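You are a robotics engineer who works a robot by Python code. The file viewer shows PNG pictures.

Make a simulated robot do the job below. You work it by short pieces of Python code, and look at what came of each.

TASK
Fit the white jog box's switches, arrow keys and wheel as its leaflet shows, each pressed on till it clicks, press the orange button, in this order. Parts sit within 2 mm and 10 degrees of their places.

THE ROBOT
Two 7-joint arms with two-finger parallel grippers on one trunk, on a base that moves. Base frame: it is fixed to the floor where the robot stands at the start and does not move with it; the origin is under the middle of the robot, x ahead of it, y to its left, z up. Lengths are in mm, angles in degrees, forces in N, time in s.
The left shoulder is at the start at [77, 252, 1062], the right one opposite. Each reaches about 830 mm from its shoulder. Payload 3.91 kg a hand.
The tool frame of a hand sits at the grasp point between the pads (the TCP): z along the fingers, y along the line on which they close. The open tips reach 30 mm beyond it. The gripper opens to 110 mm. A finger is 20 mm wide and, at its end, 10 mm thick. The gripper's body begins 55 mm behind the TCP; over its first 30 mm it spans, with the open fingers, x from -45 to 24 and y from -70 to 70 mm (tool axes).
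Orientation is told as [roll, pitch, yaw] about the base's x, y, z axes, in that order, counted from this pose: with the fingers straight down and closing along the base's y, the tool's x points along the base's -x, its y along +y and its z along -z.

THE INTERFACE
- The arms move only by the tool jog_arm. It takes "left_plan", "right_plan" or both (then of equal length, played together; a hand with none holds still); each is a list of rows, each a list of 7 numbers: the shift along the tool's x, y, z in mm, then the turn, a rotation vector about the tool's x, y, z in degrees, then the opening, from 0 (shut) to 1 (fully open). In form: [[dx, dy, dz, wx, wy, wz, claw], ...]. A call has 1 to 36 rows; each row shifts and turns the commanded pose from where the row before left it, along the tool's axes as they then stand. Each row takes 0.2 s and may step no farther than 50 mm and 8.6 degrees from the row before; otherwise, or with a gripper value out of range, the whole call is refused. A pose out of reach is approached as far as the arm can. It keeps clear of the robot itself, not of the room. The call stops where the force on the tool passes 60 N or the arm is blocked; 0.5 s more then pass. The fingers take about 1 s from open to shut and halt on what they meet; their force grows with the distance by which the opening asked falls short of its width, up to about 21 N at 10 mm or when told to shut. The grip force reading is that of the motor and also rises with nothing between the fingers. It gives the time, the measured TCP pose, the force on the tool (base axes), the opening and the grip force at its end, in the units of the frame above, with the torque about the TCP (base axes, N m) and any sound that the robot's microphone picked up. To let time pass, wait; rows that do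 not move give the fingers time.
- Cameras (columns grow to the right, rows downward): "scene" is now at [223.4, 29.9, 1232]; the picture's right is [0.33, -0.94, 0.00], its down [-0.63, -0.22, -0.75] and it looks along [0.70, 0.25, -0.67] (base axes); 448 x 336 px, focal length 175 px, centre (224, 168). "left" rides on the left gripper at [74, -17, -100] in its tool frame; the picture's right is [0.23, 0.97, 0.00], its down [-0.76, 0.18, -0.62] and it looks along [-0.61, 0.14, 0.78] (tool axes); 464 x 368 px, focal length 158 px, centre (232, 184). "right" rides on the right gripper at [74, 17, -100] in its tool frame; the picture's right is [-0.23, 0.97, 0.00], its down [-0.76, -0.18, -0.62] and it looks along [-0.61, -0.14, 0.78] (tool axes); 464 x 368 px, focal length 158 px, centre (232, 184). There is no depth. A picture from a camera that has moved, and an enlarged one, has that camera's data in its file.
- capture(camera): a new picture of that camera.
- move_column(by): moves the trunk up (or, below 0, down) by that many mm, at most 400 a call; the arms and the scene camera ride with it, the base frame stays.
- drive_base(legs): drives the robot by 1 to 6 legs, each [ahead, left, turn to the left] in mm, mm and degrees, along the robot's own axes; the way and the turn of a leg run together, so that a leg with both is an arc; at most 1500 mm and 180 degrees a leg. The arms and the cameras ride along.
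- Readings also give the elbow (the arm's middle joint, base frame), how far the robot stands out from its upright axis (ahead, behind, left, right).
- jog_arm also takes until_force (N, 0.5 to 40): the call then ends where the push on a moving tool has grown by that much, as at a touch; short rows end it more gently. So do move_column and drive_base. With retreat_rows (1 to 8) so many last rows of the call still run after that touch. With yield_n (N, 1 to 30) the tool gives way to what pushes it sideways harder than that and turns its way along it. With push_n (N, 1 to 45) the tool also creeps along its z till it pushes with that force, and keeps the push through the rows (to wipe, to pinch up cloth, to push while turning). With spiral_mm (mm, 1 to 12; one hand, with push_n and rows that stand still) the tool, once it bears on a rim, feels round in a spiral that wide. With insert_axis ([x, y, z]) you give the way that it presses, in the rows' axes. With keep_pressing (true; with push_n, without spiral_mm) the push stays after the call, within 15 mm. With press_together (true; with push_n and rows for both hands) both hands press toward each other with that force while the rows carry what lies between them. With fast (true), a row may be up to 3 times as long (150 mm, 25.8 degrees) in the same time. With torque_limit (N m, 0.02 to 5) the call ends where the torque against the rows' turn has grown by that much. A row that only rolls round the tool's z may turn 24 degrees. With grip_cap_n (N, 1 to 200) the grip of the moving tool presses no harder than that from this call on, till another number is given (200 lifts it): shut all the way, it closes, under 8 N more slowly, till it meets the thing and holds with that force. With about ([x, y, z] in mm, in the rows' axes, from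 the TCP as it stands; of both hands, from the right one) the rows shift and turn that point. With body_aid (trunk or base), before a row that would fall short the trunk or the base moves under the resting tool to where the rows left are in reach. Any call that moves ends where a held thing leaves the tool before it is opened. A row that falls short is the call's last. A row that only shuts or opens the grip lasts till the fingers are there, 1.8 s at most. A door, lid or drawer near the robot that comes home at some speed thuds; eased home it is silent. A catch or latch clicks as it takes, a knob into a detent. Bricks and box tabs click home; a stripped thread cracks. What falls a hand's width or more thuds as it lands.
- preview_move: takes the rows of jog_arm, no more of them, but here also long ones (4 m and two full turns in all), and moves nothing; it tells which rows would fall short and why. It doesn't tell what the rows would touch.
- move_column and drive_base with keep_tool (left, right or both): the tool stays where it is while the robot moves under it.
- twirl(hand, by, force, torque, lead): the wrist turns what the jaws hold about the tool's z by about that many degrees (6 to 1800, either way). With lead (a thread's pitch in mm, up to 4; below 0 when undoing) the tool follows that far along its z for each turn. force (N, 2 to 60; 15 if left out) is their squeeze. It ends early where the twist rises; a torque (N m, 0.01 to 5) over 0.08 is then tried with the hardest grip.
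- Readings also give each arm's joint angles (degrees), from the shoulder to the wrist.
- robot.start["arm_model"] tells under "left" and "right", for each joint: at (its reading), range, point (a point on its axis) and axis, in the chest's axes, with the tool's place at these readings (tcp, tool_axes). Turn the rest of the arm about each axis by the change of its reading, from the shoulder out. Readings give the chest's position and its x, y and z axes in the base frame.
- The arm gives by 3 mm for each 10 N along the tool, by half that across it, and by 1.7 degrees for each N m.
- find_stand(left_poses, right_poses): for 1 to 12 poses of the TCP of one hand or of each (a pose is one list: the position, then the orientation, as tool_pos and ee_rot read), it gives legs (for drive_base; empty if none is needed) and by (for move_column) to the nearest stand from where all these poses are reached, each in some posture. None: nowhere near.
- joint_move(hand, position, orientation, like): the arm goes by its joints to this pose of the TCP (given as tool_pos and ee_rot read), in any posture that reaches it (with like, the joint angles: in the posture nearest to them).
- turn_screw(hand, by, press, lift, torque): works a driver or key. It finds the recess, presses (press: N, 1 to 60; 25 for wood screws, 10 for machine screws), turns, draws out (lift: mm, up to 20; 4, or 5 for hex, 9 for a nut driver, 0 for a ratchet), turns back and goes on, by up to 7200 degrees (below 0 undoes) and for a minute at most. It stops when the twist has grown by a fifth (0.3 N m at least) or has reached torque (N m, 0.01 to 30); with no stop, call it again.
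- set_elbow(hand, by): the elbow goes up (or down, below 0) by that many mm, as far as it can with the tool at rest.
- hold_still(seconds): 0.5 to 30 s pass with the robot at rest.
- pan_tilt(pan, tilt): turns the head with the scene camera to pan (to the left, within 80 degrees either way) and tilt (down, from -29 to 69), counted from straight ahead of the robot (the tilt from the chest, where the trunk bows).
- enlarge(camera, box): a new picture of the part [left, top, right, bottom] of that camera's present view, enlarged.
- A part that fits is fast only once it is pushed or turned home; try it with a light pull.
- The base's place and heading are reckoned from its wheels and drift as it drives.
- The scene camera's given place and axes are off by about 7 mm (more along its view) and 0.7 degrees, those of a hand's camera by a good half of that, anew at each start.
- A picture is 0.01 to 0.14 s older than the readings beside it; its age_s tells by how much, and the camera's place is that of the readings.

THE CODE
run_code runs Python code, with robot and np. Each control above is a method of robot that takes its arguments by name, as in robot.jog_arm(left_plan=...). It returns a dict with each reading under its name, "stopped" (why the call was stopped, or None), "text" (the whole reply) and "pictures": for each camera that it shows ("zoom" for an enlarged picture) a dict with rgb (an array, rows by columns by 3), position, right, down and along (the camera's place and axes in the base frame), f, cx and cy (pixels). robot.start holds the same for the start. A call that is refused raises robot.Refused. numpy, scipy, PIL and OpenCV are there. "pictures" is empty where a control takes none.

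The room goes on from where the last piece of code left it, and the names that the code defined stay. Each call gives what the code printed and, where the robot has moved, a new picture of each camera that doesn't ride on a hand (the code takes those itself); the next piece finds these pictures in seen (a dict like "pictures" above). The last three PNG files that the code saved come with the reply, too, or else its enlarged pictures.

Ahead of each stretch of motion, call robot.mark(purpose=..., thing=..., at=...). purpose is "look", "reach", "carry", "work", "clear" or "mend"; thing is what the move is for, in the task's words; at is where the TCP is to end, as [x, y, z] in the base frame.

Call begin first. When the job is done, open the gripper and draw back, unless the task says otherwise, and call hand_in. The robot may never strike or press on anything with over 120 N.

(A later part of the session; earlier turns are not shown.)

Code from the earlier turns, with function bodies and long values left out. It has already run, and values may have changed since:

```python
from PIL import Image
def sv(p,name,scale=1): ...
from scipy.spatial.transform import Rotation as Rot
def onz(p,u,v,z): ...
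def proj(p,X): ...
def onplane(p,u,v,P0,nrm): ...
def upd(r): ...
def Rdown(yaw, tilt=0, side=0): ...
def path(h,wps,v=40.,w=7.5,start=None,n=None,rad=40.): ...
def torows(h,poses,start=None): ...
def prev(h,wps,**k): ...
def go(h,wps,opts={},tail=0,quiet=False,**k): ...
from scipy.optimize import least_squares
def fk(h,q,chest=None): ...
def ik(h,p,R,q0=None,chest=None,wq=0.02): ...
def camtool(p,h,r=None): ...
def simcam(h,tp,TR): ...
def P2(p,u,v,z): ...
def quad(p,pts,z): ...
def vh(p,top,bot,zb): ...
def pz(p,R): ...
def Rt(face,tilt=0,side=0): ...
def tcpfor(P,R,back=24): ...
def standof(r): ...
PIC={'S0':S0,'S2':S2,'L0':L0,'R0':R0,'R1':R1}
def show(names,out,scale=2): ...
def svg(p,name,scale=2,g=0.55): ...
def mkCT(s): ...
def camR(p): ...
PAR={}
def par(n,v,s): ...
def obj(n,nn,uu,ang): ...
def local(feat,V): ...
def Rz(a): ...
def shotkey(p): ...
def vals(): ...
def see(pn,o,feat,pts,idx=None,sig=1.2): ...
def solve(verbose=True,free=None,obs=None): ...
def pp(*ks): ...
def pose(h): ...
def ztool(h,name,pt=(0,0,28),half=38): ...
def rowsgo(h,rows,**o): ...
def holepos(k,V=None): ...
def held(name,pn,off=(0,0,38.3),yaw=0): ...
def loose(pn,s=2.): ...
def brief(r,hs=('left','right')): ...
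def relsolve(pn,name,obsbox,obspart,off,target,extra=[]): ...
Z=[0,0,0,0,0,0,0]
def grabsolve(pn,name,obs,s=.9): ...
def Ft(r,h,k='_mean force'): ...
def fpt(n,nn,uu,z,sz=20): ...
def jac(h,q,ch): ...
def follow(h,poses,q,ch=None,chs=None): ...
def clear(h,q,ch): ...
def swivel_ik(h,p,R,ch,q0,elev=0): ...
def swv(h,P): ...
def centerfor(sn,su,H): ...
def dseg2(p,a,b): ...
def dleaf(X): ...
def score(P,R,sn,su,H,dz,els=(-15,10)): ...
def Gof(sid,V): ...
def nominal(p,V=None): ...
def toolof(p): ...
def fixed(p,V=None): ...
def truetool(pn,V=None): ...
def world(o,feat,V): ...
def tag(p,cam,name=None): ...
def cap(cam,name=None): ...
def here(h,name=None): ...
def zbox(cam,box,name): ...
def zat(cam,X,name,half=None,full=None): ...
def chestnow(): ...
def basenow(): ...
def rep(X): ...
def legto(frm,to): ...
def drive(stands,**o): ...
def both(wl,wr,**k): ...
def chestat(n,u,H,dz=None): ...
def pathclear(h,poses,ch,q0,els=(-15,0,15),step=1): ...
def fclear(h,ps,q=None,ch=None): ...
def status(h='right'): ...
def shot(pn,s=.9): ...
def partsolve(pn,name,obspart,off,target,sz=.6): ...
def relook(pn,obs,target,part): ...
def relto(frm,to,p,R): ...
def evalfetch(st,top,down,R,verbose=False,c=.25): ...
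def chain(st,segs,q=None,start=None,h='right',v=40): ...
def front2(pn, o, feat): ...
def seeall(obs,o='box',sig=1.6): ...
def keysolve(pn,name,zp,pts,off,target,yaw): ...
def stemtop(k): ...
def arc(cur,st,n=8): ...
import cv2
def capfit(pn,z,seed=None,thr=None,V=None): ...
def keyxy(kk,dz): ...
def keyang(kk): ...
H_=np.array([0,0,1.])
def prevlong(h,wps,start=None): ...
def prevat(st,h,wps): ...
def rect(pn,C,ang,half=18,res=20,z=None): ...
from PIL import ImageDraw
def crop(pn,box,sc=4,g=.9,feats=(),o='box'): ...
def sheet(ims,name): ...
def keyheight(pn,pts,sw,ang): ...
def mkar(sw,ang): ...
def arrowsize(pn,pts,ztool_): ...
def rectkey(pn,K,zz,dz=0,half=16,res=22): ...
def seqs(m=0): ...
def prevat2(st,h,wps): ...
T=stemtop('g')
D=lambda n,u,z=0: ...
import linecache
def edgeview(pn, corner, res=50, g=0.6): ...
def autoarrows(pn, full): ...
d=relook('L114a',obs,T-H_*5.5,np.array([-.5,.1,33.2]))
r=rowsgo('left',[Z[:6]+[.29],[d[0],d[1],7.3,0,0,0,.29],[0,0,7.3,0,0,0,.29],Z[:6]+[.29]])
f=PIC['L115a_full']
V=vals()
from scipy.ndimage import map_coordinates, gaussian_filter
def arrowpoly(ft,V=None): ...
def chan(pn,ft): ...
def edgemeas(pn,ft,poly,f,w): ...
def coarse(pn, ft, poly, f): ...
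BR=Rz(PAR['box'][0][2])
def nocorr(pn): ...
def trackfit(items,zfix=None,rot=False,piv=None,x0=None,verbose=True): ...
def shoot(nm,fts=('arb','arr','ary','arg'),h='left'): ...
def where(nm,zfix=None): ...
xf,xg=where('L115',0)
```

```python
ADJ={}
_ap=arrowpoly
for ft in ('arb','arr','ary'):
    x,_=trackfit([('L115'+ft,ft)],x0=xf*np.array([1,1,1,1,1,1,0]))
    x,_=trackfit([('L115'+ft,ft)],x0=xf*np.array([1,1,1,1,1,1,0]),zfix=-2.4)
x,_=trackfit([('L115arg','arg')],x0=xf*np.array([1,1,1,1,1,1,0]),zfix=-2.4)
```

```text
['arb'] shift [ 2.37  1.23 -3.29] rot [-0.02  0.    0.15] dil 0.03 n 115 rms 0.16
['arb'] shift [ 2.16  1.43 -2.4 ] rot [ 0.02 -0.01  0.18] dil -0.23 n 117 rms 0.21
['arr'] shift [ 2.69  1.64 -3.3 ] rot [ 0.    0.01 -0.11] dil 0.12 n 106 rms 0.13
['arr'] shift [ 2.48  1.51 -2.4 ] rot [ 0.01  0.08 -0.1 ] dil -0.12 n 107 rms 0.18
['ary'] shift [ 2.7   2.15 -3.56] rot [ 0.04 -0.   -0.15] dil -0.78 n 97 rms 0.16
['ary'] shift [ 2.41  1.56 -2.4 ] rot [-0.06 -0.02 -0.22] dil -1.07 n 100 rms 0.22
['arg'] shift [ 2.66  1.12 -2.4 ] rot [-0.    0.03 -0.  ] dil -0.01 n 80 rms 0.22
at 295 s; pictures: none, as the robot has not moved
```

```python
ADJ={'arb':(-.19,-.07),'arr':(.13,.01),'ary':(.06,.06),'arg':(-.02,-.04)}
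def arrowpoly(ft,V=None):
    P_=_ap(ft,V); c=P_.mean(0); return c+(P_-c)*(.993 if ft!='ary' else .975)+BR@np.array([*ADJ[ft],0])
xf,xg=where('L115'); xf,xg=where('L115',0)
r=rowsgo('left',[Z,Z,Z]); print(Ft(r,'left'))
shoot('L116'); xf,xg=where('L116'); xf,xg=where('L116',0)
sv(PIC['L116arg'],'a.png',2)
```

```text
['arb', 'arr', 'ary'] shift [ 2.32  1.5  -2.34] rot [0.06 0.05 0.02] dil -0.06 n 319 rms 0.28
['arg'] shift [ 2.53  1.12 -2.13] rot [-0.   -0.01 -0.01] dil 0.1 n 77 rms 0.21
L115 green - true place (box axes: x away from camera, y left) [ 0.21 -0.38  0.22] yaw -0.03
['arb', 'arr', 'ary'] shift [ 2.32  1.5  -2.34] rot [0.06 0.05 0.02] dil -0.06 n 319 rms 0.28
['arg'] shift [ 2.66  1.15 -2.34] rot [-0.   -0.02 -0.02] dil 0.15 n 77 rms 0.21
L115 green - true place (box axes: x away from camera, y left) [ 0.34 -0.35  0.  ] yaw -0.03
t 295.5 stopped: None
left [590.0, 580.1, 908.1] [-0.2, -0.3, -25.4] F [0.6, 0.1, 0.3] mean [0.1, 0.09, 0.06] T [0.0, 0.02, 0.02] w 24.0 21.1 J [89.3, 58.4, -105.5, 108.3, -102.9, 69.1, -126.7] E [506.9, 855.4, 1213.3]
[-0.05  0.12 -0.06]
['arb', 'arr', 'ary'] shift [ 2.31  1.46 -2.27] rot [0.07 0.06 0.02] dil -0.06 n 319 rms 0.29
['arg'] shift [ 2.48  1.58 -1.96] rot [-0.01 -0.02  0.13] dil 0.05 n 77 rms 0.19
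L116 green - true place (box axes: x away from camera, y left) [0.17 0.11 0.31] yaw 0.11
['arb', 'arr', 'ary'] shift [ 2.31  1.46 -2.27] rot [0.07 0.06 0.02] dil -0.06 n 319 rms 0.29
['arg'] shift [ 2.66  1.62 -2.27] rot [-0.01 -0.03  0.13] dil 0.11 n 77 rms 0.19
L116 green - true place (box axes: x away from camera, y left) [0.35 0.16 0.  ] yaw 0.11
at 296 s; pictures: scene, a.png
```

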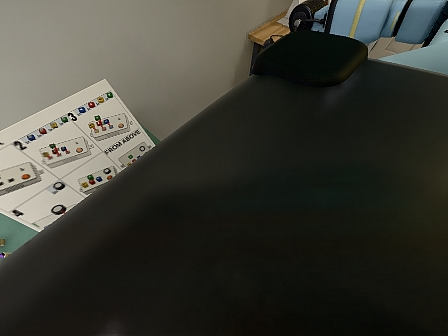

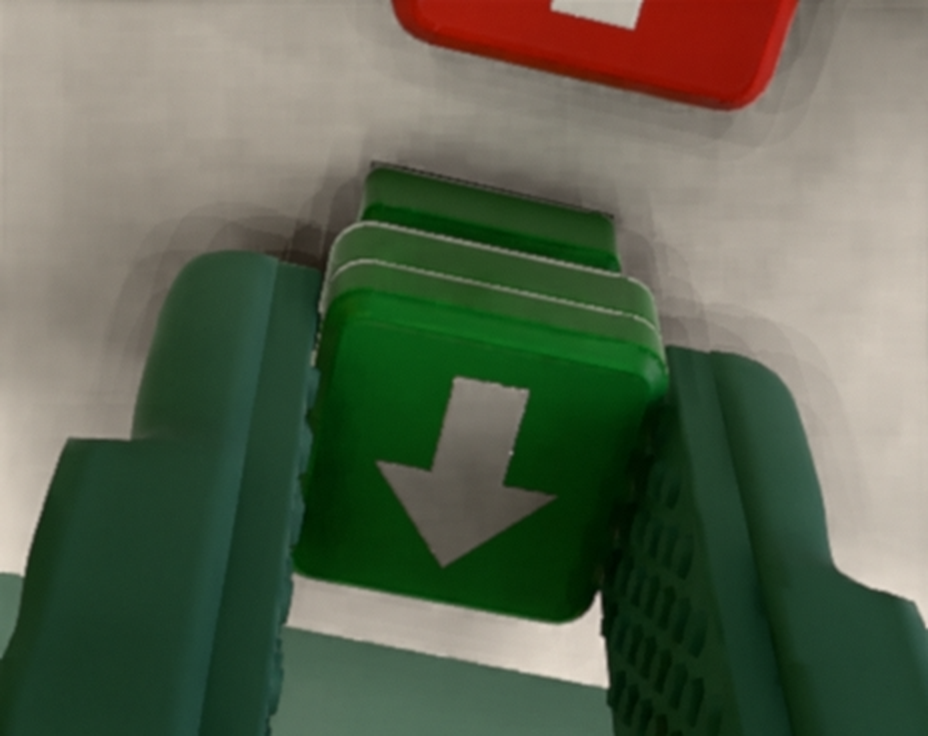

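```python
def camkey(nm):
    f=nocorr(nm+'arg'); return f['position'],np.c_[f['right'],f['down'],f['along']]
KC0=arrowpoly('arg').mean(0)
o_,B_=camkey('L116'); KCAM=B_.T@(KC0+BR@xg[:3]-o_)
def where2(nm):
    xf,pv=trackfit([(nm+ft,ft) for ft in ('arb','arr','ary')],piv=KC0,verbose=False)
    o_,B_=camkey(nm); pred=BR.T@(o_+B_@KCAM-KC0)
    xg,_=trackfit([(nm+'arg','arg')],x0=np.r_[pred,0,0,0,0],zfix=pred[2],verbose=False)
    print(nm,'box shift',xf[:3].round(2),xf[3:6].round(2),'| slip in grip',(xg[:3]-pred).round(2),'| green - seat (box axes)',(xg-xf)[:3].round(2),'yaw',(xg-xf)[5].round(2)); return (xg-xf)[:3]
where2('L116')
r=rowsgo('left',[[.3,-.1,-4,0,0,0,0],[0,0,-5,0,0,0,0],[0,0,-4,0,0,0,0],[0,0,2,0,0,0,0],[0,0,2,0,0,0,0],Z,Z]); print(Ft(r,'left'),r.get('heard'))
shoot('L117'); e=where2('L117')
sv(PIC['L117arg'],'a.png',2)
```

```text
L116 box shift [ 2.31  1.46 -2.27] [0.07 0.06 0.02] | slip in grip [-0. -0.  0.] | green - seat (box axes) [0.35 0.16 0.  ] yaw 0.11
t 297.0 stopped: None
left [587.7, 579.2, 917.7] [-0.2, -0.3, -25.4] F [0.9, 0.5, -0.3] mean [-0.2, -0.2, 0.07] T [0.02, -0.02, 0.01] w 24.0 21.0 J [90.0, 58.9, -105.0, 109.5, -102.5, 70.1, -126.4] E [503.7, 856.9, 1217.4]
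[ 0.09 -0.27 -0.07] None
L117 box shift [ 2.99  1.16 -2.13] [ 0.03  0.04 -0.2 ] | slip in grip [-0.01 -0.    0.  ] | green - seat (box axes) [-1.78 -0.73  8.2 ] yaw 0.13
at 297 s; pictures: scene, a.png
```

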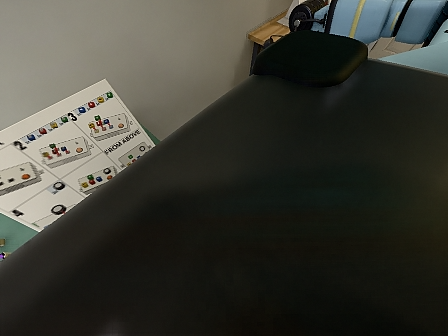

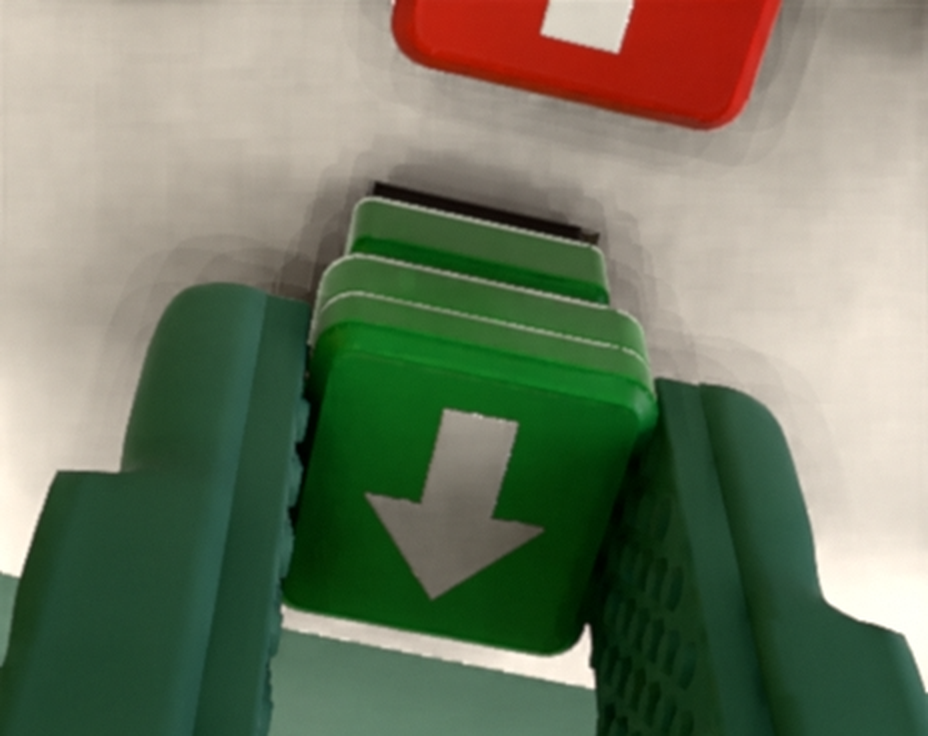

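```python
LOG=[]
def stepto(nm,dbox,n=1,tail=2,**o):
    d_=np.array([-dbox[0],dbox[1],-dbox[2]])/n
    r=rowsgo('left',[[*d_,0,0,0,0]]*n+[Z]*tail,**o); print('F tool',Ft(r,'left'),r.get('heard'))
    shoot(nm); e=where2(nm); LOG.append((nm,dbox,e,r['left_tool_pos'])); return e
e=stepto('L118',(1.4,.5,-1.0))
sv(PIC['L118arg'],'a.png',2)
```

```text
t 297.7 stopped: None
left [590.3, 578.0, 915.4] [-0.2, -0.3, -25.4] F [0.4, -0.3, 0.3] mean [-0.24, -0.28, -0.34] T [0.01, -0.01, -0.03] w 24.0 20.7 J [89.9, 58.7, -104.9, 108.9, -102.4, 70.0, -126.7] E [502.7, 856.0, 1215.4]
F tool [ 0.1  -0.35  0.34] None
L118 box shift [ 2.07  1.95 -1.02] [ 0.02  0.05 -0.02] | slip in grip [-0.01 -0.    0.  ] | green - seat (box axes) [ 0.51 -0.22  7.09] yaw 0.26
at 298 s; pictures: scene, a.png
```

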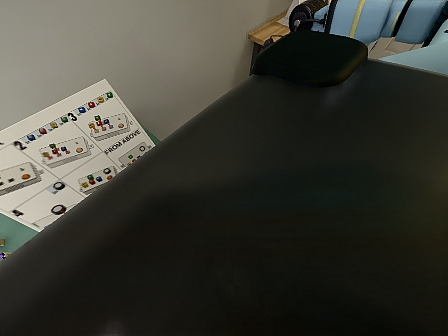

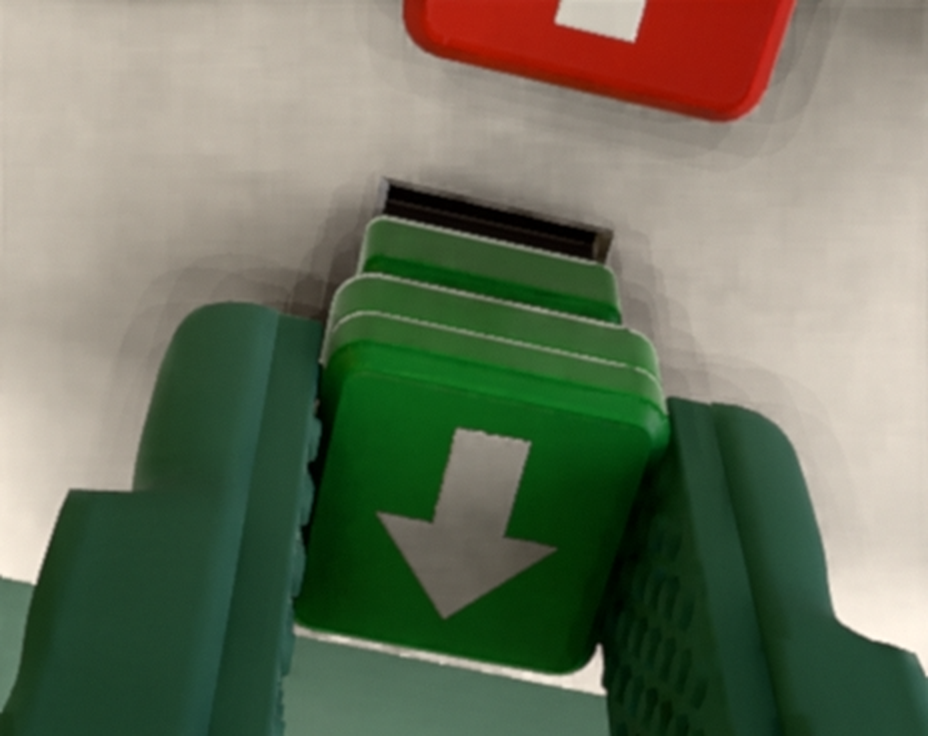

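```python
e=stepto('L119',(-.55,.1,-2.6))
sv(PIC['L119arg'],'a.png',2)
```

```text
t 298.4 stopped: None
left [589.1, 579.5, 914.4] [-0.1, -0.3, -25.4] F [1.0, 0.7, -0.2] mean [0.25, -0.17, 0.15] T [0.04, -0.06, 0.0] w 24.0 20.9 J [89.7, 58.6, -105.0, 108.9, -102.7, 69.9, -126.5] E [504.6, 857.9, 1215.7]
F tool [-0.3  -0.05 -0.15] None
L119 box shift [ 1.56  1.94 -1.64] [ 0.13  0.01 -0.12] | slip in grip [-0.01 -0.    0.  ] | green - seat (box axes) [-0.12 -0.51  5.84] yaw 0.17
at 298 s; pictures: scene, a.png
```

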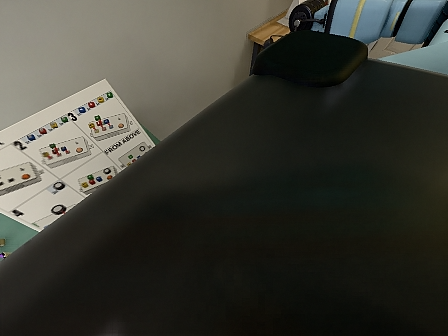

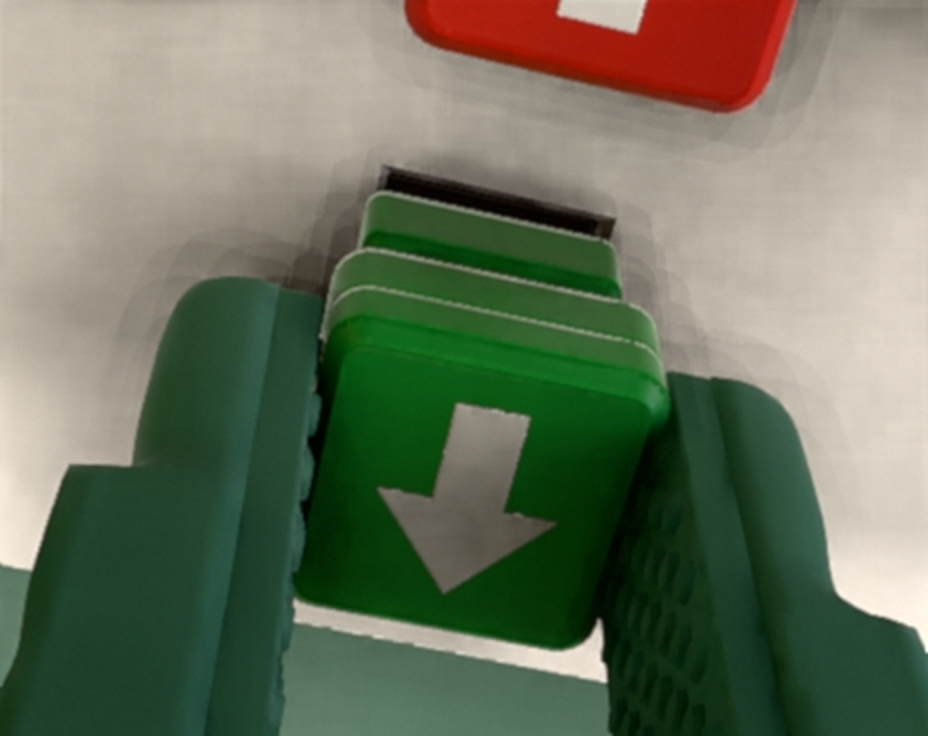

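```python
e=stepto('L120',(0.0,.5,-2.0))
sv(PIC['L120arg'],'a.png',2)
```

```text
t 299.1 stopped: None
left [589.3, 579.4, 912.6] [-0.2, -0.4, -25.5] F [1.4, -0.2, 0.4] mean [0.22, -0.59, 0.38] T [-0.08, -0.11, 0.0] w 24.0 21.0 J [89.5, 58.8, -105.1, 108.9, -102.9, 69.5, -126.6] E [503.6, 858.4, 1213.0]
F tool [-0.46 -0.44 -0.38] None
L120 box shift [ 1.83  1.6  -1.03] [ 0.03  0.01 -0.09] | slip in grip [-0.   -0.01  0.  ] | green - seat (box axes) [-0.51  0.18  3.59] yaw 0.14
at 299 s; pictures: scene, a.png
```

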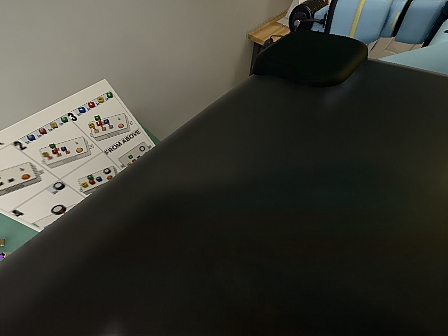

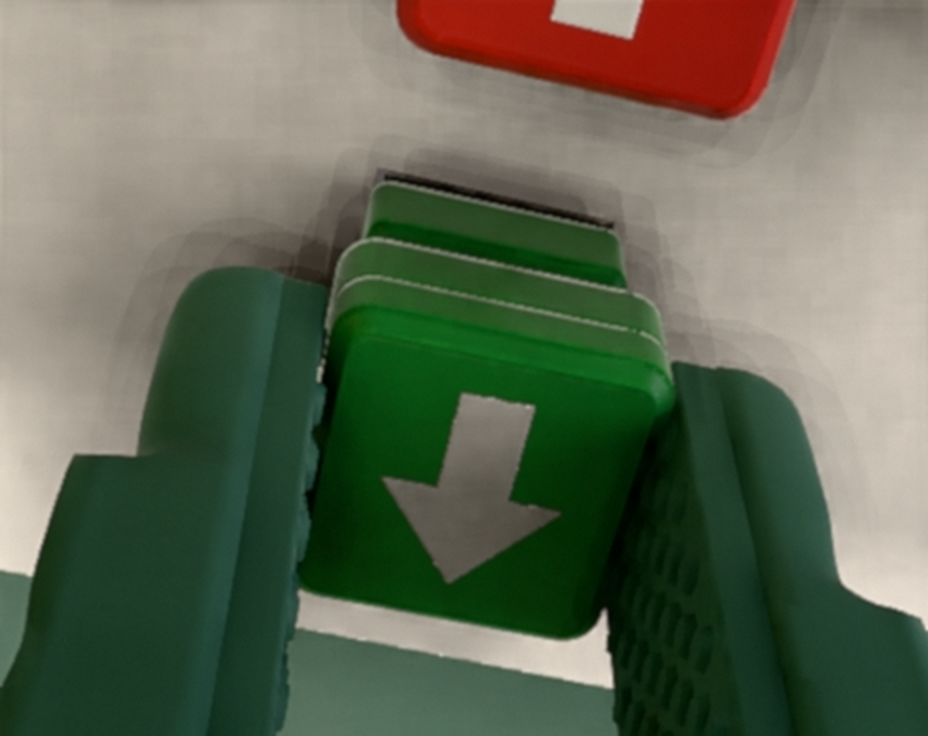

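```python
e=stepto('L121',(0.6,-.1,-1.0))
sv(PIC['L121arg'],'a.png',2)
```

```text
t 299.8 stopped: None
left [591.2, 579.9, 909.8] [-0.4, -0.2, -25.3] F [-0.6, -1.3, -0.1] mean [-0.1, -0.93, -0.39] T [-0.01, -0.01, -0.01] w 24.0 21.1 J [89.3, 58.7, -105.1, 108.5, -102.7, 69.4, -126.9] E [507.2, 856.2, 1214.4]
F tool [-0.31 -0.88  0.4 ] None
L121 box shift [ 2.35  1.91 -1.54] [ 0.03  0.01 -0.06] | slip in grip [ 0.01 -0.01  0.  ] | green - seat (box axes) [-0.03  0.57  2.4 ] yaw 0.19
at 300 s; pictures: scene, a.png
```

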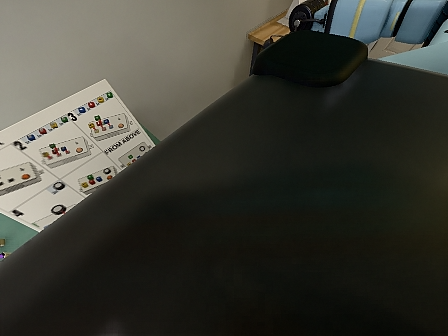

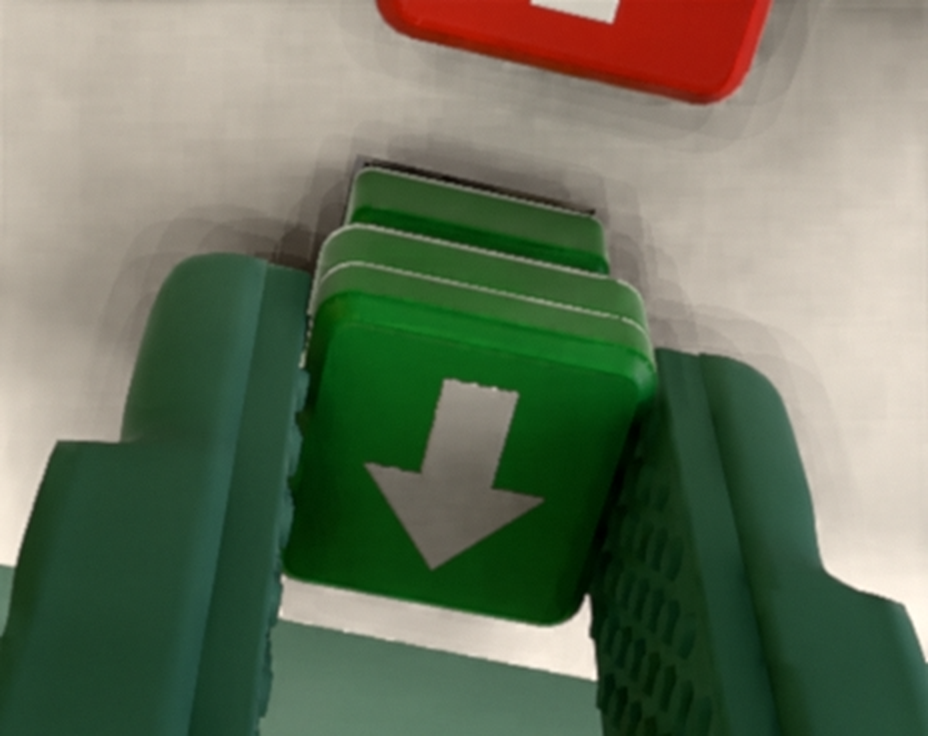

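```python
e=stepto('L122',(0.0,-.8,-0.3))
sv(PIC['L122arg'],'a.png',2)
```

```text
t 300.5 stopped: None
left [591.5, 579.9, 911.1] [-0.3, -0.2, -25.3] F [-0.4, 0.5, -1.4] mean [-0.11, 0.05, 0.26] T [-0.01, 0.03, -0.02] w 24.0 20.8 J [89.3, 58.4, -105.1, 108.4, -102.8, 69.5, -126.7] E [506.7, 856.1, 1213.6]
F tool [ 0.12 -0.   -0.26] None
L122 box shift [ 2.25  2.41 -0.9 ] [ 0.07  0.06 -0.06] | slip in grip [-0. -0.  0.] | green - seat (box axes) [ 0.5  -0.16  2.2 ] yaw 0.17
at 301 s; pictures: scene, a.png
```

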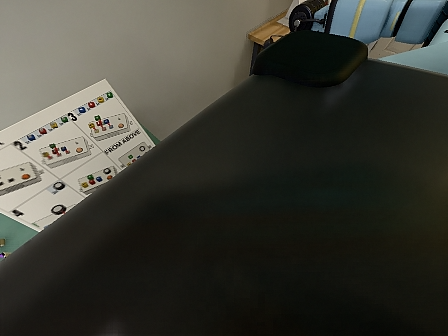

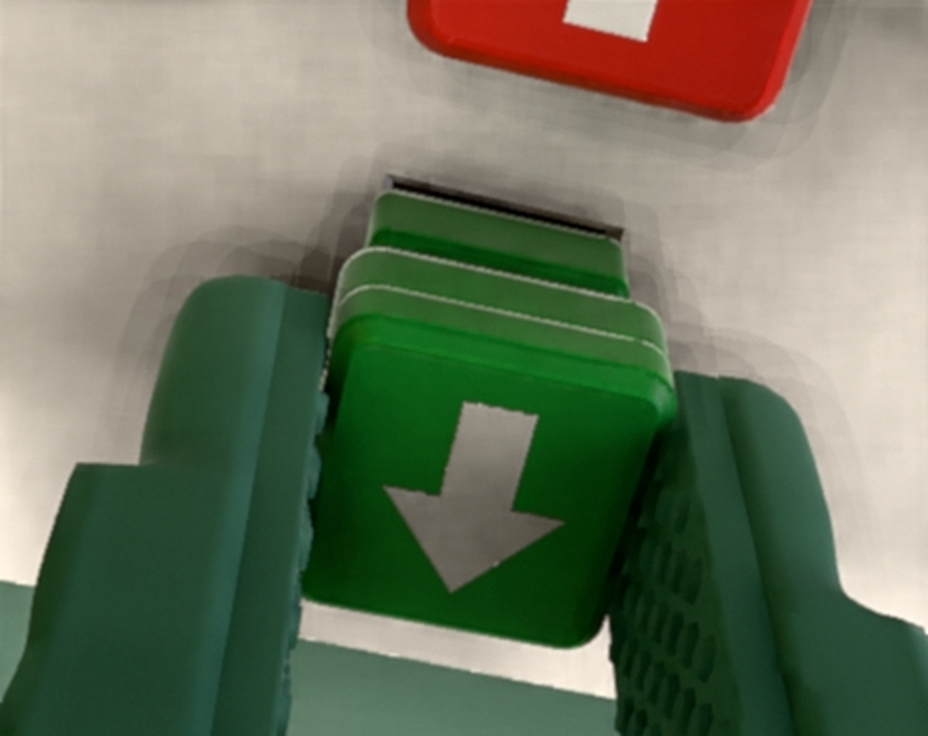

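```python
robot.mark(purpose='work',thing='green switch',at=rep(T+H_*(33.2-5.5-3.8)))
r=rowsgo('left',[[.35,.2,.1,0,0,0,0],[0,0,6.2,0,0,0,0],[1.6,1.0,7.0,0,0,0,0],Z,Z]); print(Ft(r,'left'),r.get('heard'))
shoot('L123'); e=where2('L123')
sv(PIC['L123arg'],'a.png',2)
```

```text
t 301.6 stopped: None
left [589.8, 579.9, 905.3] [-0.2, -0.5, -25.4] F [-2.0, 2.8, 19.0] mean [-0.96, 1.63, 17.84] T [0.08, 0.07, 0.01] w 24.0 20.5 J [88.4, 58.1, -105.1, 107.8, -103.4, 68.7, -126.8] E [504.8, 853.8, 1210.9]
[  1.41   1.   -17.86] None
L123 box shift [ 1.27  1.56 -1.4 ] [ 0.05  0.08 -0.06] | slip in grip [0.01 0.   0.  ] | green - seat (box axes) [ 0.47 -0.38 -3.64] yaw 0.12
at 302 s; pictures: scene, a.png
```

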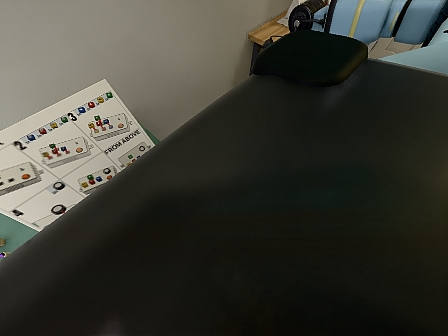

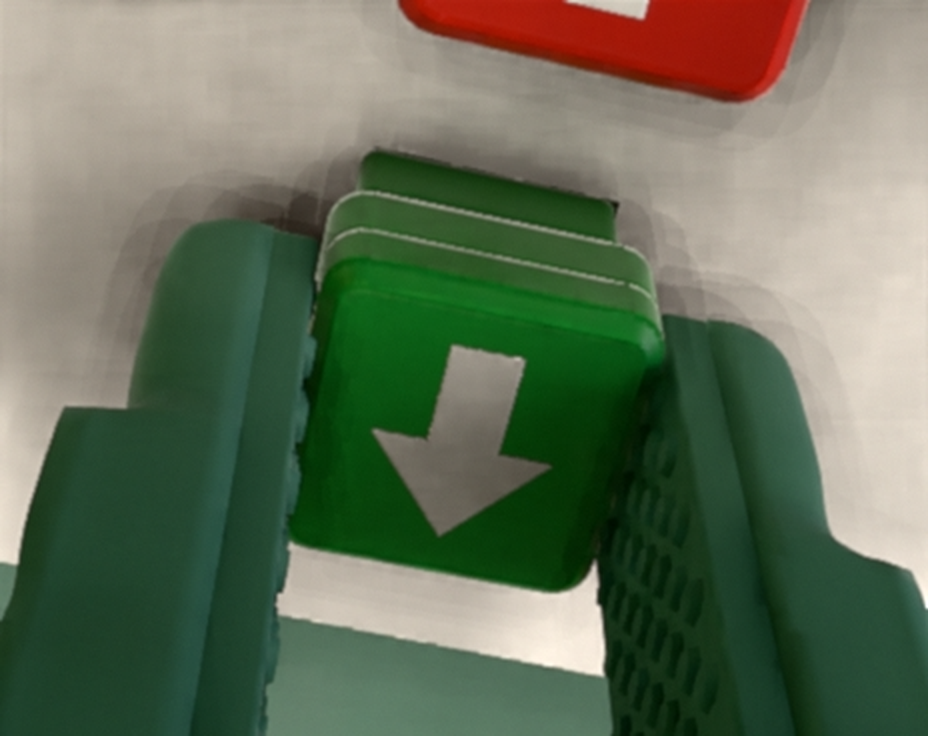

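```python
r=rowsgo('left',[[.3,.2,0,-1.5,0,0,0],[.3,.1,0,-1.5,0,0,0],[0,0,0,-1.0,0,0,0],Z,Z],about=[-.6,-9.5,42]); print(Ft(r,'left'),Ft(r,'left','_contact_torque') if 'left_contact_torque' in r else [k for k in r],r.get('heard'))
shoot('L124'); 
sv(PIC['L124arg'],'a.png',2)
```

```text
t 302.7 stopped: None
left [589.0, 577.5, 904.8] [3.6, -0.6, -25.4] F [0.8, -0.5, 18.0] mean [0.62, -0.45, 17.38] T [-0.07, -0.02, -0.01] w 24.3 21.0 J [89.0, 56.3, -105.9, 108.4, -106.2, 71.9, -123.3] E [506.3, 845.3, 1210.7]
[ -0.94   0.95 -17.35] ['stopped', 'text', 'time', 'left_tool_pos', 'left_ee_rot', 'left_contact_force', 'left_mean force', 'left_torque', 'left_grip_width', 'left_finger_force', 'left_joint angles', 'left_elbow', 'right_tool_pos', 'right_ee_rot', 'right_contact_force', 'right_mean force', 'right_torque', 'right_grip_width', 'right_finger_force', 'right_joint angles', 'right_elbow', "left joints allow a turn about the tool's z of", 'trunk travel left (down, up)', 'robot x, y, heading', 'stands out', 'chest position', 'chest axes', 'head pan, tilt', 'pictures'] None
at 303 s; pictures: scene, a.png
```

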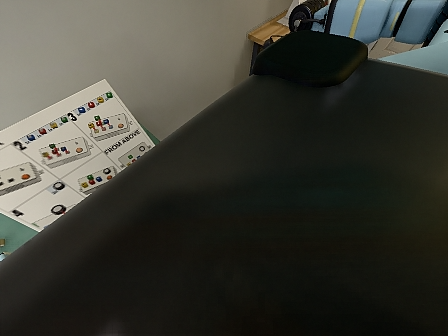

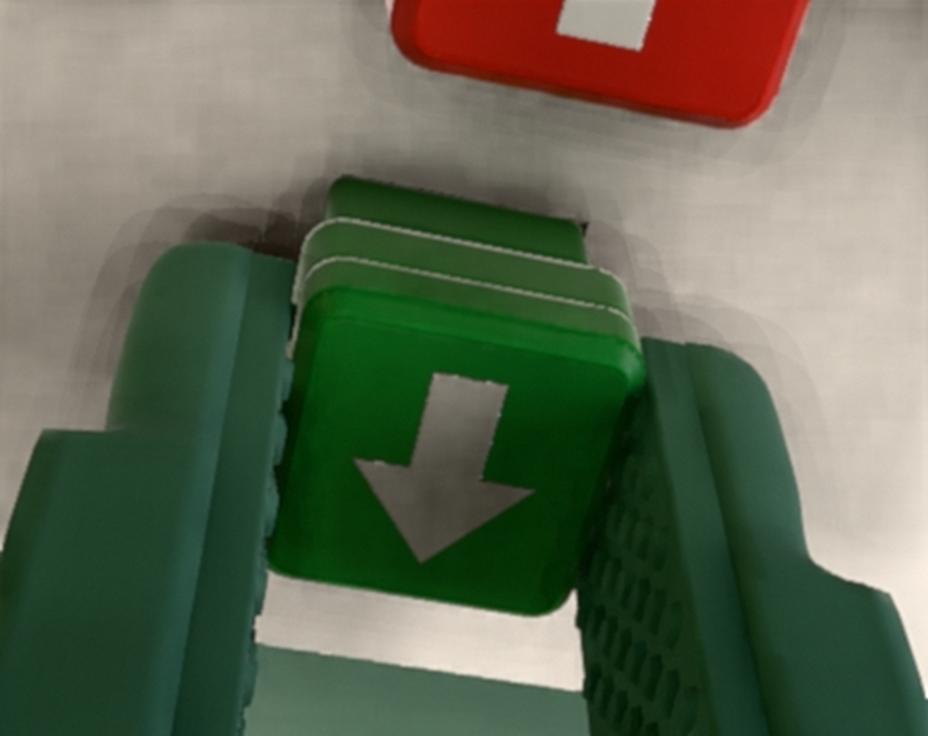

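```python
def where3(nm,z=None):
    xf,pv=trackfit([(nm+ft,ft) for ft in ('arb','arr','ary')],piv=KC0,verbose=False)
    xg,_=trackfit([(nm+'arg','arg')],x0=xf*np.array([1,1,1,0,0,0,0])+np.array([0,0,z or 0,0,0,0,0]),rot=True,zfix=None if z is None else xf[2]+z,verbose=False)
    print(nm,'green - seat',(xg-xf)[:3].round(2),'rot',(xg-xf)[3:6].round(2)); return xf,xg
where2('L124'); where3('L124'); where3('L123')
def bodyview(nm,res=40,g=.7,z=0):
    # plate-plane view around the hole, with the hole's true outline
    xf,pv=trackfit([(nm+ft,ft) for ft in ('arb','arr','ary')],piv=KC0,verbose=False)
    f=nocorr(nm+'arg'); a=(np.arange(28*res)+.5)/res-14; b=(np.arange(8*res)+.5)/res-12.5; A,B=np.meshgrid(a,b)
    X=holepos('g')+H_*z+A[...,None]*BR[:,1]+B[...,None]*BR[:,0]
    X=(X-KC0)@Rot.from_rotvec(BR@xf[3:6],degrees=True).as_matrix().T+KC0+BR@xf[:3]
    uv=proj(f,X); im=cv2.remap(np.ascontiguousarray(PIC[nm+'arg']['rgb']),(uv[...,0]-.5).astype(np.float32),(uv[...,1]-.5).astype(np.float32),cv2.INTER_CUBIC); im=((im/255.)**g*255).astype(np.uint8)
    im[int(2.46*res),::10]=(255,0,255); im[::10,int(3.96*res)]=(255,0,255); im[::10,int(24.04*res)]=(255,0,255)
    I=Image.fromarray(im); ImageDraw.Draw(I).text((500,5),nm,fill=(255,0,0)); return np.asarray(I)
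Image.fromarray(np.vstack([bodyview(n) for n in ('L115','L116','L123','L124')])).save('a.png')
```

```text
L124 box shift [ 3.83  1.25 -1.47] [ 0.06  0.03 -0.09] | slip in grip [0.31 0.36 0.  ] | green - seat (box axes) [ 0.61 -0.96 -3.95] yaw -0.06
L124 green - seat [-0.09 -1.22 -2.84] rot [ 1.38 -0.5  -0.  ]
L123 green - seat [ 0.4  -0.4  -3.54] rot [ 0.03 -0.4   0.1 ]
at 303 s; pictures: a.png
```

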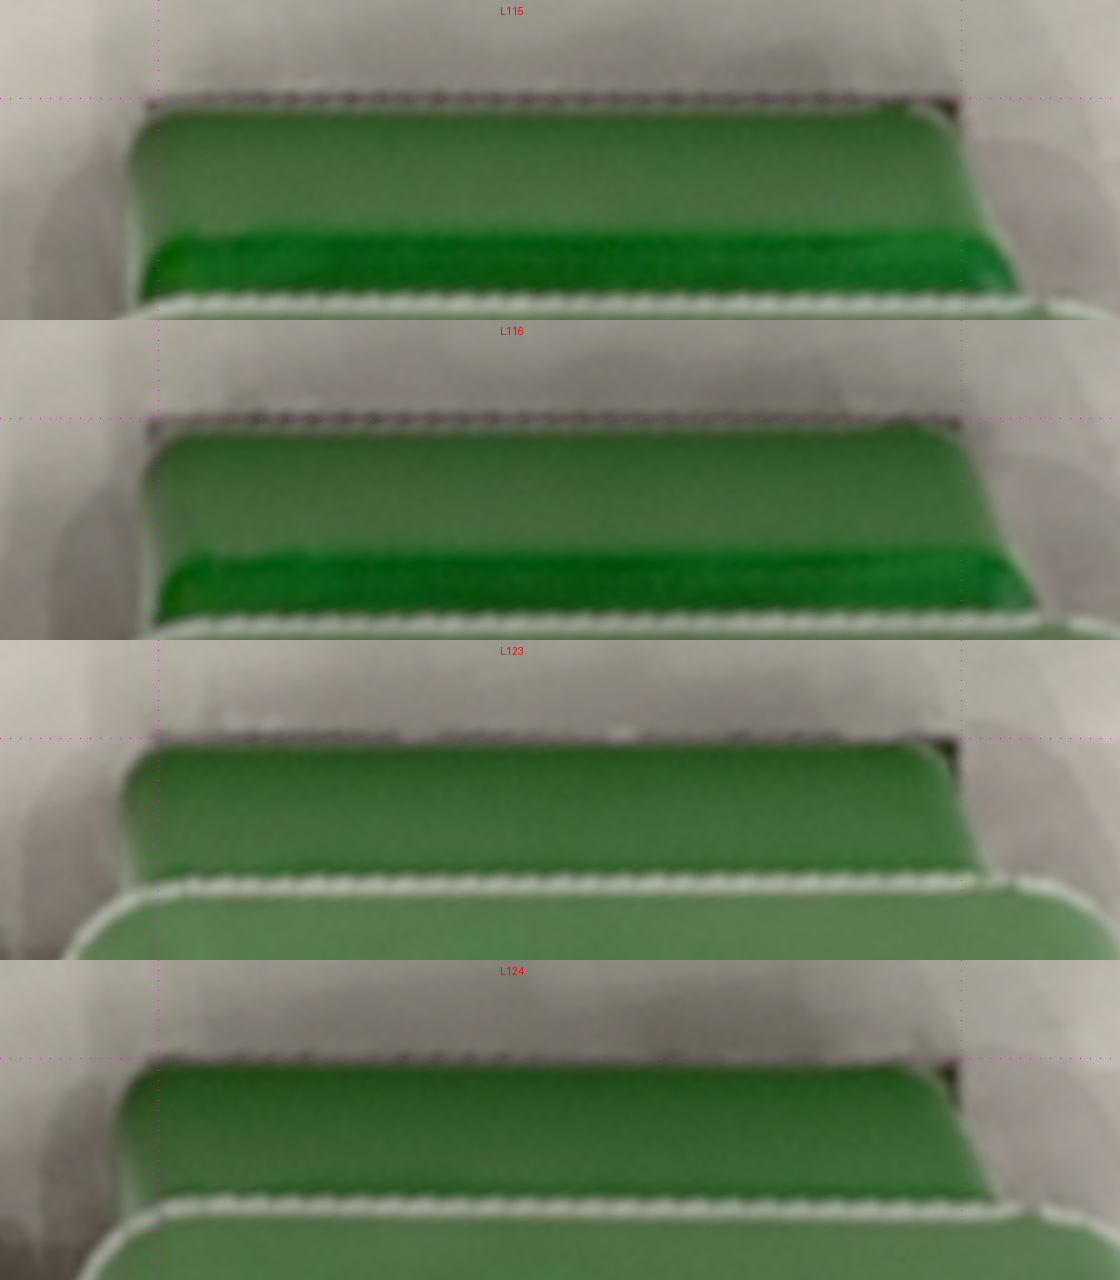

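```python
rows=[[0,.1,0,-1.5,0,0,0],[0,.1,0,-1.5,0,0,0]]+[[0.05,.25,0,1.75,0,0,0]]*4+[Z,Z]
r=rowsgo('left',rows,about=[-.6,-9.5,42]); print(Ft(r,'left'),Ft(r,'left','_torque'),r.get('heard'))
shoot('L125'); where2('L125'); where3('L125')
Image.fromarray(np.vstack([bodyview(n) for n in ('L123','L125')])).save('b.png')
sv(PIC['L125arg'],'a.png',2)
```

```text
t 304.4 stopped: None
left [589.1, 580.6, 904.1] [-0.2, -0.5, -25.6] F [-0.4, -1.6, 14.3] mean [-0.07, -1.86, 13.32] T [0.04, -0.02, -0.03] w 24.3 20.3 J [88.1, 58.3, -104.8, 108.0, -103.7, 68.9, -126.8] E [504.7, 853.8, 1208.8]
[ -0.86  -1.75 -13.31] [-0.04 -0.    0.03] None
L125 box shift [ 2.12  1.29 -2.05] [ 0.11  0.04 -0.09] | slip in grip [0.52 0.22 0.  ] | green - seat (box axes) [ 0.66  0.28 -4.28] yaw 0.19
L125 green - seat [ 0.04  0.14 -3.28] rot [-0.77 -0.35  0.1 ]
at 304 s; pictures: scene, b.png, a.png
```

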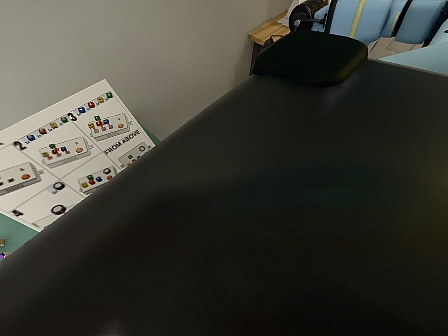

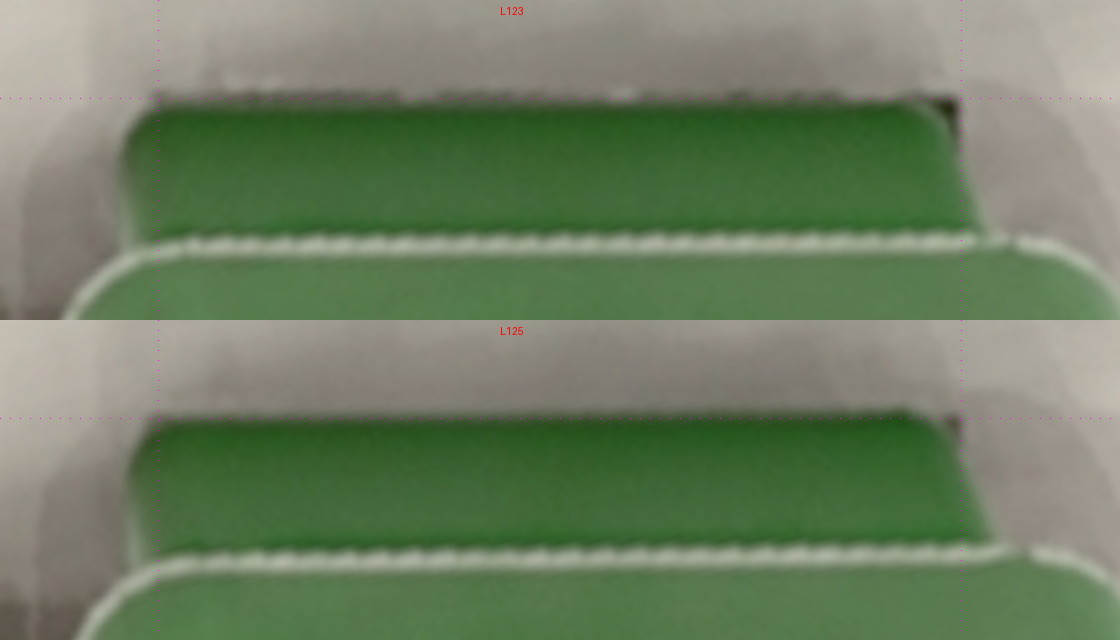

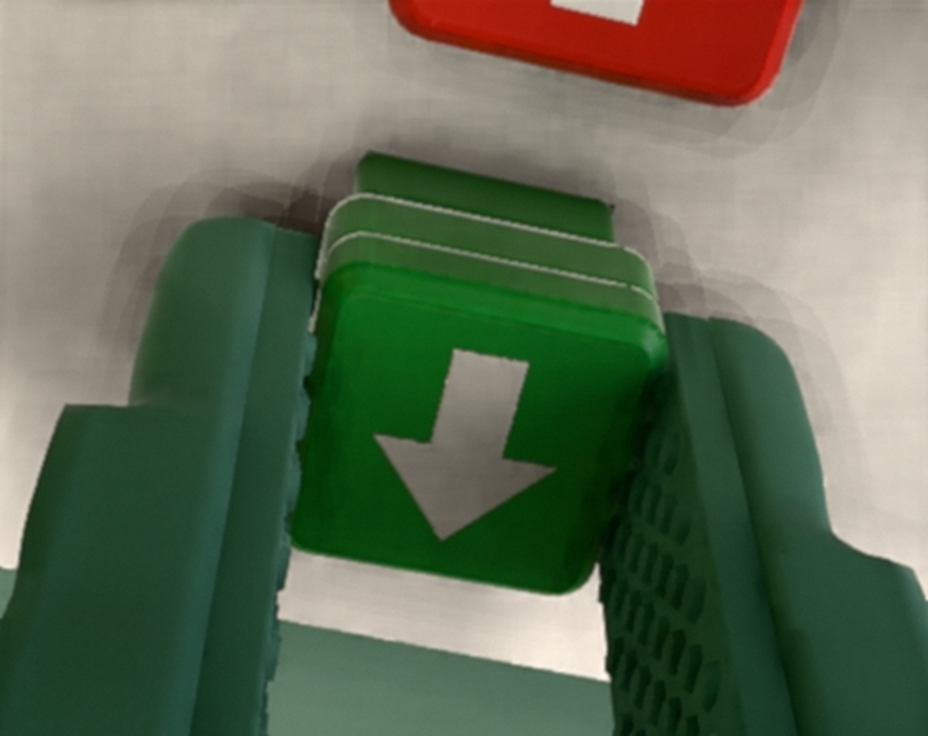

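```python
for k,p in PIC.items():
    if k.endswith('_full') or (p['f']<170):
        try:
            tp,R=toolof(p); 
            ds={s:np.linalg.norm((tp-holepos(s))[:2]) for s in 'yrbg'}; s=min(ds,key=ds.get)
            if ds[s]<12: print(k,s,round(ds[s],1),round(tp[2]-holepos(s)[2],1),p.get('time'),end=' | ')
        except Exception as e: pass
print(PIC['L125arg'].keys())
fs=[k for k in linecache.cache.keys() if 'site-packages' not in k and 'lib/python' not in k]; print(len(fs),fs[:5],fs[-5:])
```

```text
L4 g 5.1 61.6 None | L4g_full g 5.1 61.6 None | L5 g 2.3 44.5 None | L5g_full g 2.3 44.5 None | L6 g 1.5 38.3 None | L6g_full g 1.5 38.3 None | L6z_full g 1.5 38.3 None | L7 g 0.8 30.7 None | L7g_full g 0.8 30.7 None | L8 g 0.7 31.5 None | L8g_full g 0.7 31.5 None | L9 g 1.6 30.8 None | L9g_full g 1.6 30.8 None | L10 g 1.0 35.0 None | L10g_full g 1.0 35.0 None | L11 g 2.0 45.4 None | L11z_full g 2.0 45.4 None | L12 g 1.1 30.1 None | L12g_full g 1.1 30.1 None | L13 g 0.9 43.5 None | L13g_full g 0.9 43.5 None | L14 g 1.8 38.6 None | L14g_full g 1.8 38.6 None | L15 g 1.8 45.1 None | L15g_full g 1.8 45.1 None | L16 g 1.2 54.8 None | L16g_full g 1.2 54.8 None | L17 g 1.4 40.1 None | L17g_full g 1.4 40.1 None | L18 g 2.1 55.9 None | L18g_full g 2.1 55.9 None | L19 g 2.4 40.6 None | L19g_full g 2.4 40.6 None | L20 g 2.7 43.3 None | L20g_full g 2.7 43.3 None | L21 g 2.7 43.3 None | L24 y 2.5 57.3 None | L24g_full y 2.5 57.3 None | L26 y 2.4 54.3 None | L26g_full y 2.4 54.3 None | L27 y 1.1 63.2 None | L27g_full y 1.1 63.2 None | R8 r 0.7 70.4 None | R8g_full r 0.7 70.4 None | R9 r 2.0 52.9 None | R9g_full r 2.0 52.9 None | R10 r 2.8 40.9 None | R10g_full r 2.8 40.9 None | R11 r 0.4 70.0 None | R11g_full r 0.4 70.0 None | R16 b 1.2 60.9 None | R16g_full b 1.2 60.9 None |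 R17 b 0.5 38.9 None | R17g_full b 0.5 38.9 None | R19 b 1.5 50.2 None | R19g_full b 1.5 50.2 None | R20 b 0.7 40.1 None | R20g_full b 0.7 40.1 None | R21 b 1.0 67.9 None | R21g_full b 1.0 67.9 None | R25 b 2.1 69.6 None | R25g_full b 2.1 69.6 None | R26 b 2.1 56.3 None | R27 b 0.3 45.8 None | R28 b 2.6 50.8 None | R29 b 1.8 64.0 None | R30 b 0.6 55.1 None | R31 b 2.8 49.0 None | R45 b 2.8 49.0 None | L53 y 1.4 64.4 None | L53a_full y 1.4 64.4 None | L54 y 1.5 55.6 None | L54a_full y 1.5 55.6 None | L55a_full y 2.8 50.4 None | L56a_full y 1.8 43.6 None | L57a_full y 1.7 42.9 None | L57 y 1.7 42.9 None | L60 r 3.4 66.6 None | L60a_full r 3.4 66.6 None | L61 r 3.5 56.3 None | L61a_full r 3.5 56.3 None | L62 r 1.4 56.8 None | L62a_full r 1.4 56.8 None | L63a_full r 1.6 50.8 None | L64a_full r 0.5 47.4 None | L65 r 2.6 45.1 None | L65a_full r 2.6 45.1 None | L68 g 0.2 65.1 None | L68a_full g 0.2 65.1 None | L69 g 3.0 56.4 None | L69a_full g 3.0 56.4 None | L70a_full g 3.0 50.9 None | L71a_full g 1.4 43.7 None | L72a_full g 0.8 44.5 None | L72 g 0.8 44.5 None | L73a_full g 2.3 43.3 None | L74a_full g 3.1 46.3 None | L75 g 3.2 53.1 None | L75a_full g 3.2 53.1 None | L76 g 1.9 49.5 None | L76a_full g 1.9 49.5 None | L77a_full g 2.6 43.5 None | L78a_full g 2.6 44.4 None | L79a_full g 2.3 43.4 None | L80a_full g 3.1 43.3 None | L81a_full g 3.2 43.5 None | L82 g 4.7 57.6 None | L82a_full g 4.7 57.6 None | L83 g 2.3 55.6 None | L83a_full g 2.3 55.6 None | L84 g 2.2 49.3 None | L84a_full g 2.2 49.3 None | L85a_full g 1.4 44.1 None | L86a_full g 1.3 44.1 None | L86 g 1.3 44.1 None | L87a_full g 4.5 38.0 None | L88 g 3.1 35.1 None | L88a_full g 3.1 35.1 None | L89 g 5.6 59.7 None | L89a_full g 5.6 59.7 None | L90a_full g 3.8 54.5 None | L91a_full g 1.9 62.2 None | L92a_full g 1.0 54.5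 None | L93a_full g 0.8 53.6 None | L94a_full g 1.9 52.9 None | L95a_full g 1.6 53.8 None | L96a_full g 1.3 53.2 None | L97a_full g 2.5 54.4 None | L98a_full g 1.6 55.0 None | L99a_full g 1.8 53.4 None | L100a_full g 0.5 53.4 None | L101a_full g 0.8 53.5 None | L102a_full g 1.4 61.6 None | L103 g 3.0 48.0 None | L103a_full g 3.0 48.0 None | L104a_full g 2.5 47.9 None | L105a_full g 2.2 50.9 None | L105 g 2.2 50.9 None | L106 g 2.9 50.4 None | L106a_full g 2.9 50.4 None | L107 g 1.3 60.8 None | L107a_full g 1.3 60.8 None | L108a_full g 3.7 56.2 None | L109a_full g 2.3 55.3 None | L110a_full g 2.6 54.8 None | L110 g 2.6 54.8 None | L111a_full g 3.6 52.5 None | L112 g 2.9 65.4 None | L112a_full g 2.9 65.4 None | L113a_full g 1.6 52.8 None | L114a_full g 3.2 61.8 None | L114 g 3.2 61.8 None | L115a_full g 2.9 47.4 None | L115_full g 2.9 47.4 None | L116_full g 3.0 47.6 None | L117_full g 1.1 55.9 None | L118_full g 3.0 55.9 None | L119_full g 1.9 54.0 None | L120_full g 2.1 52.4 None | L121_full g 3.3 50.7 None | L122_full g 3.4 51.1 None | L123_full g 1.9 44.8 None | L124_full g 4.2 44.4 None | L125_full g 2.4 43.5 None | dict_keys(['position', 'right', 'down', 'along', 'f', 'cx', 'cy', 'age_s', 'rgb', 'cam', 'stand'])
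256 ['code0', 'code1', 'code2', 'code3', 'code4'] ['code251', 'code252', 'code253', 'code254', 'code255']
at 304 s; pictures: none, as the robot has not moved
```

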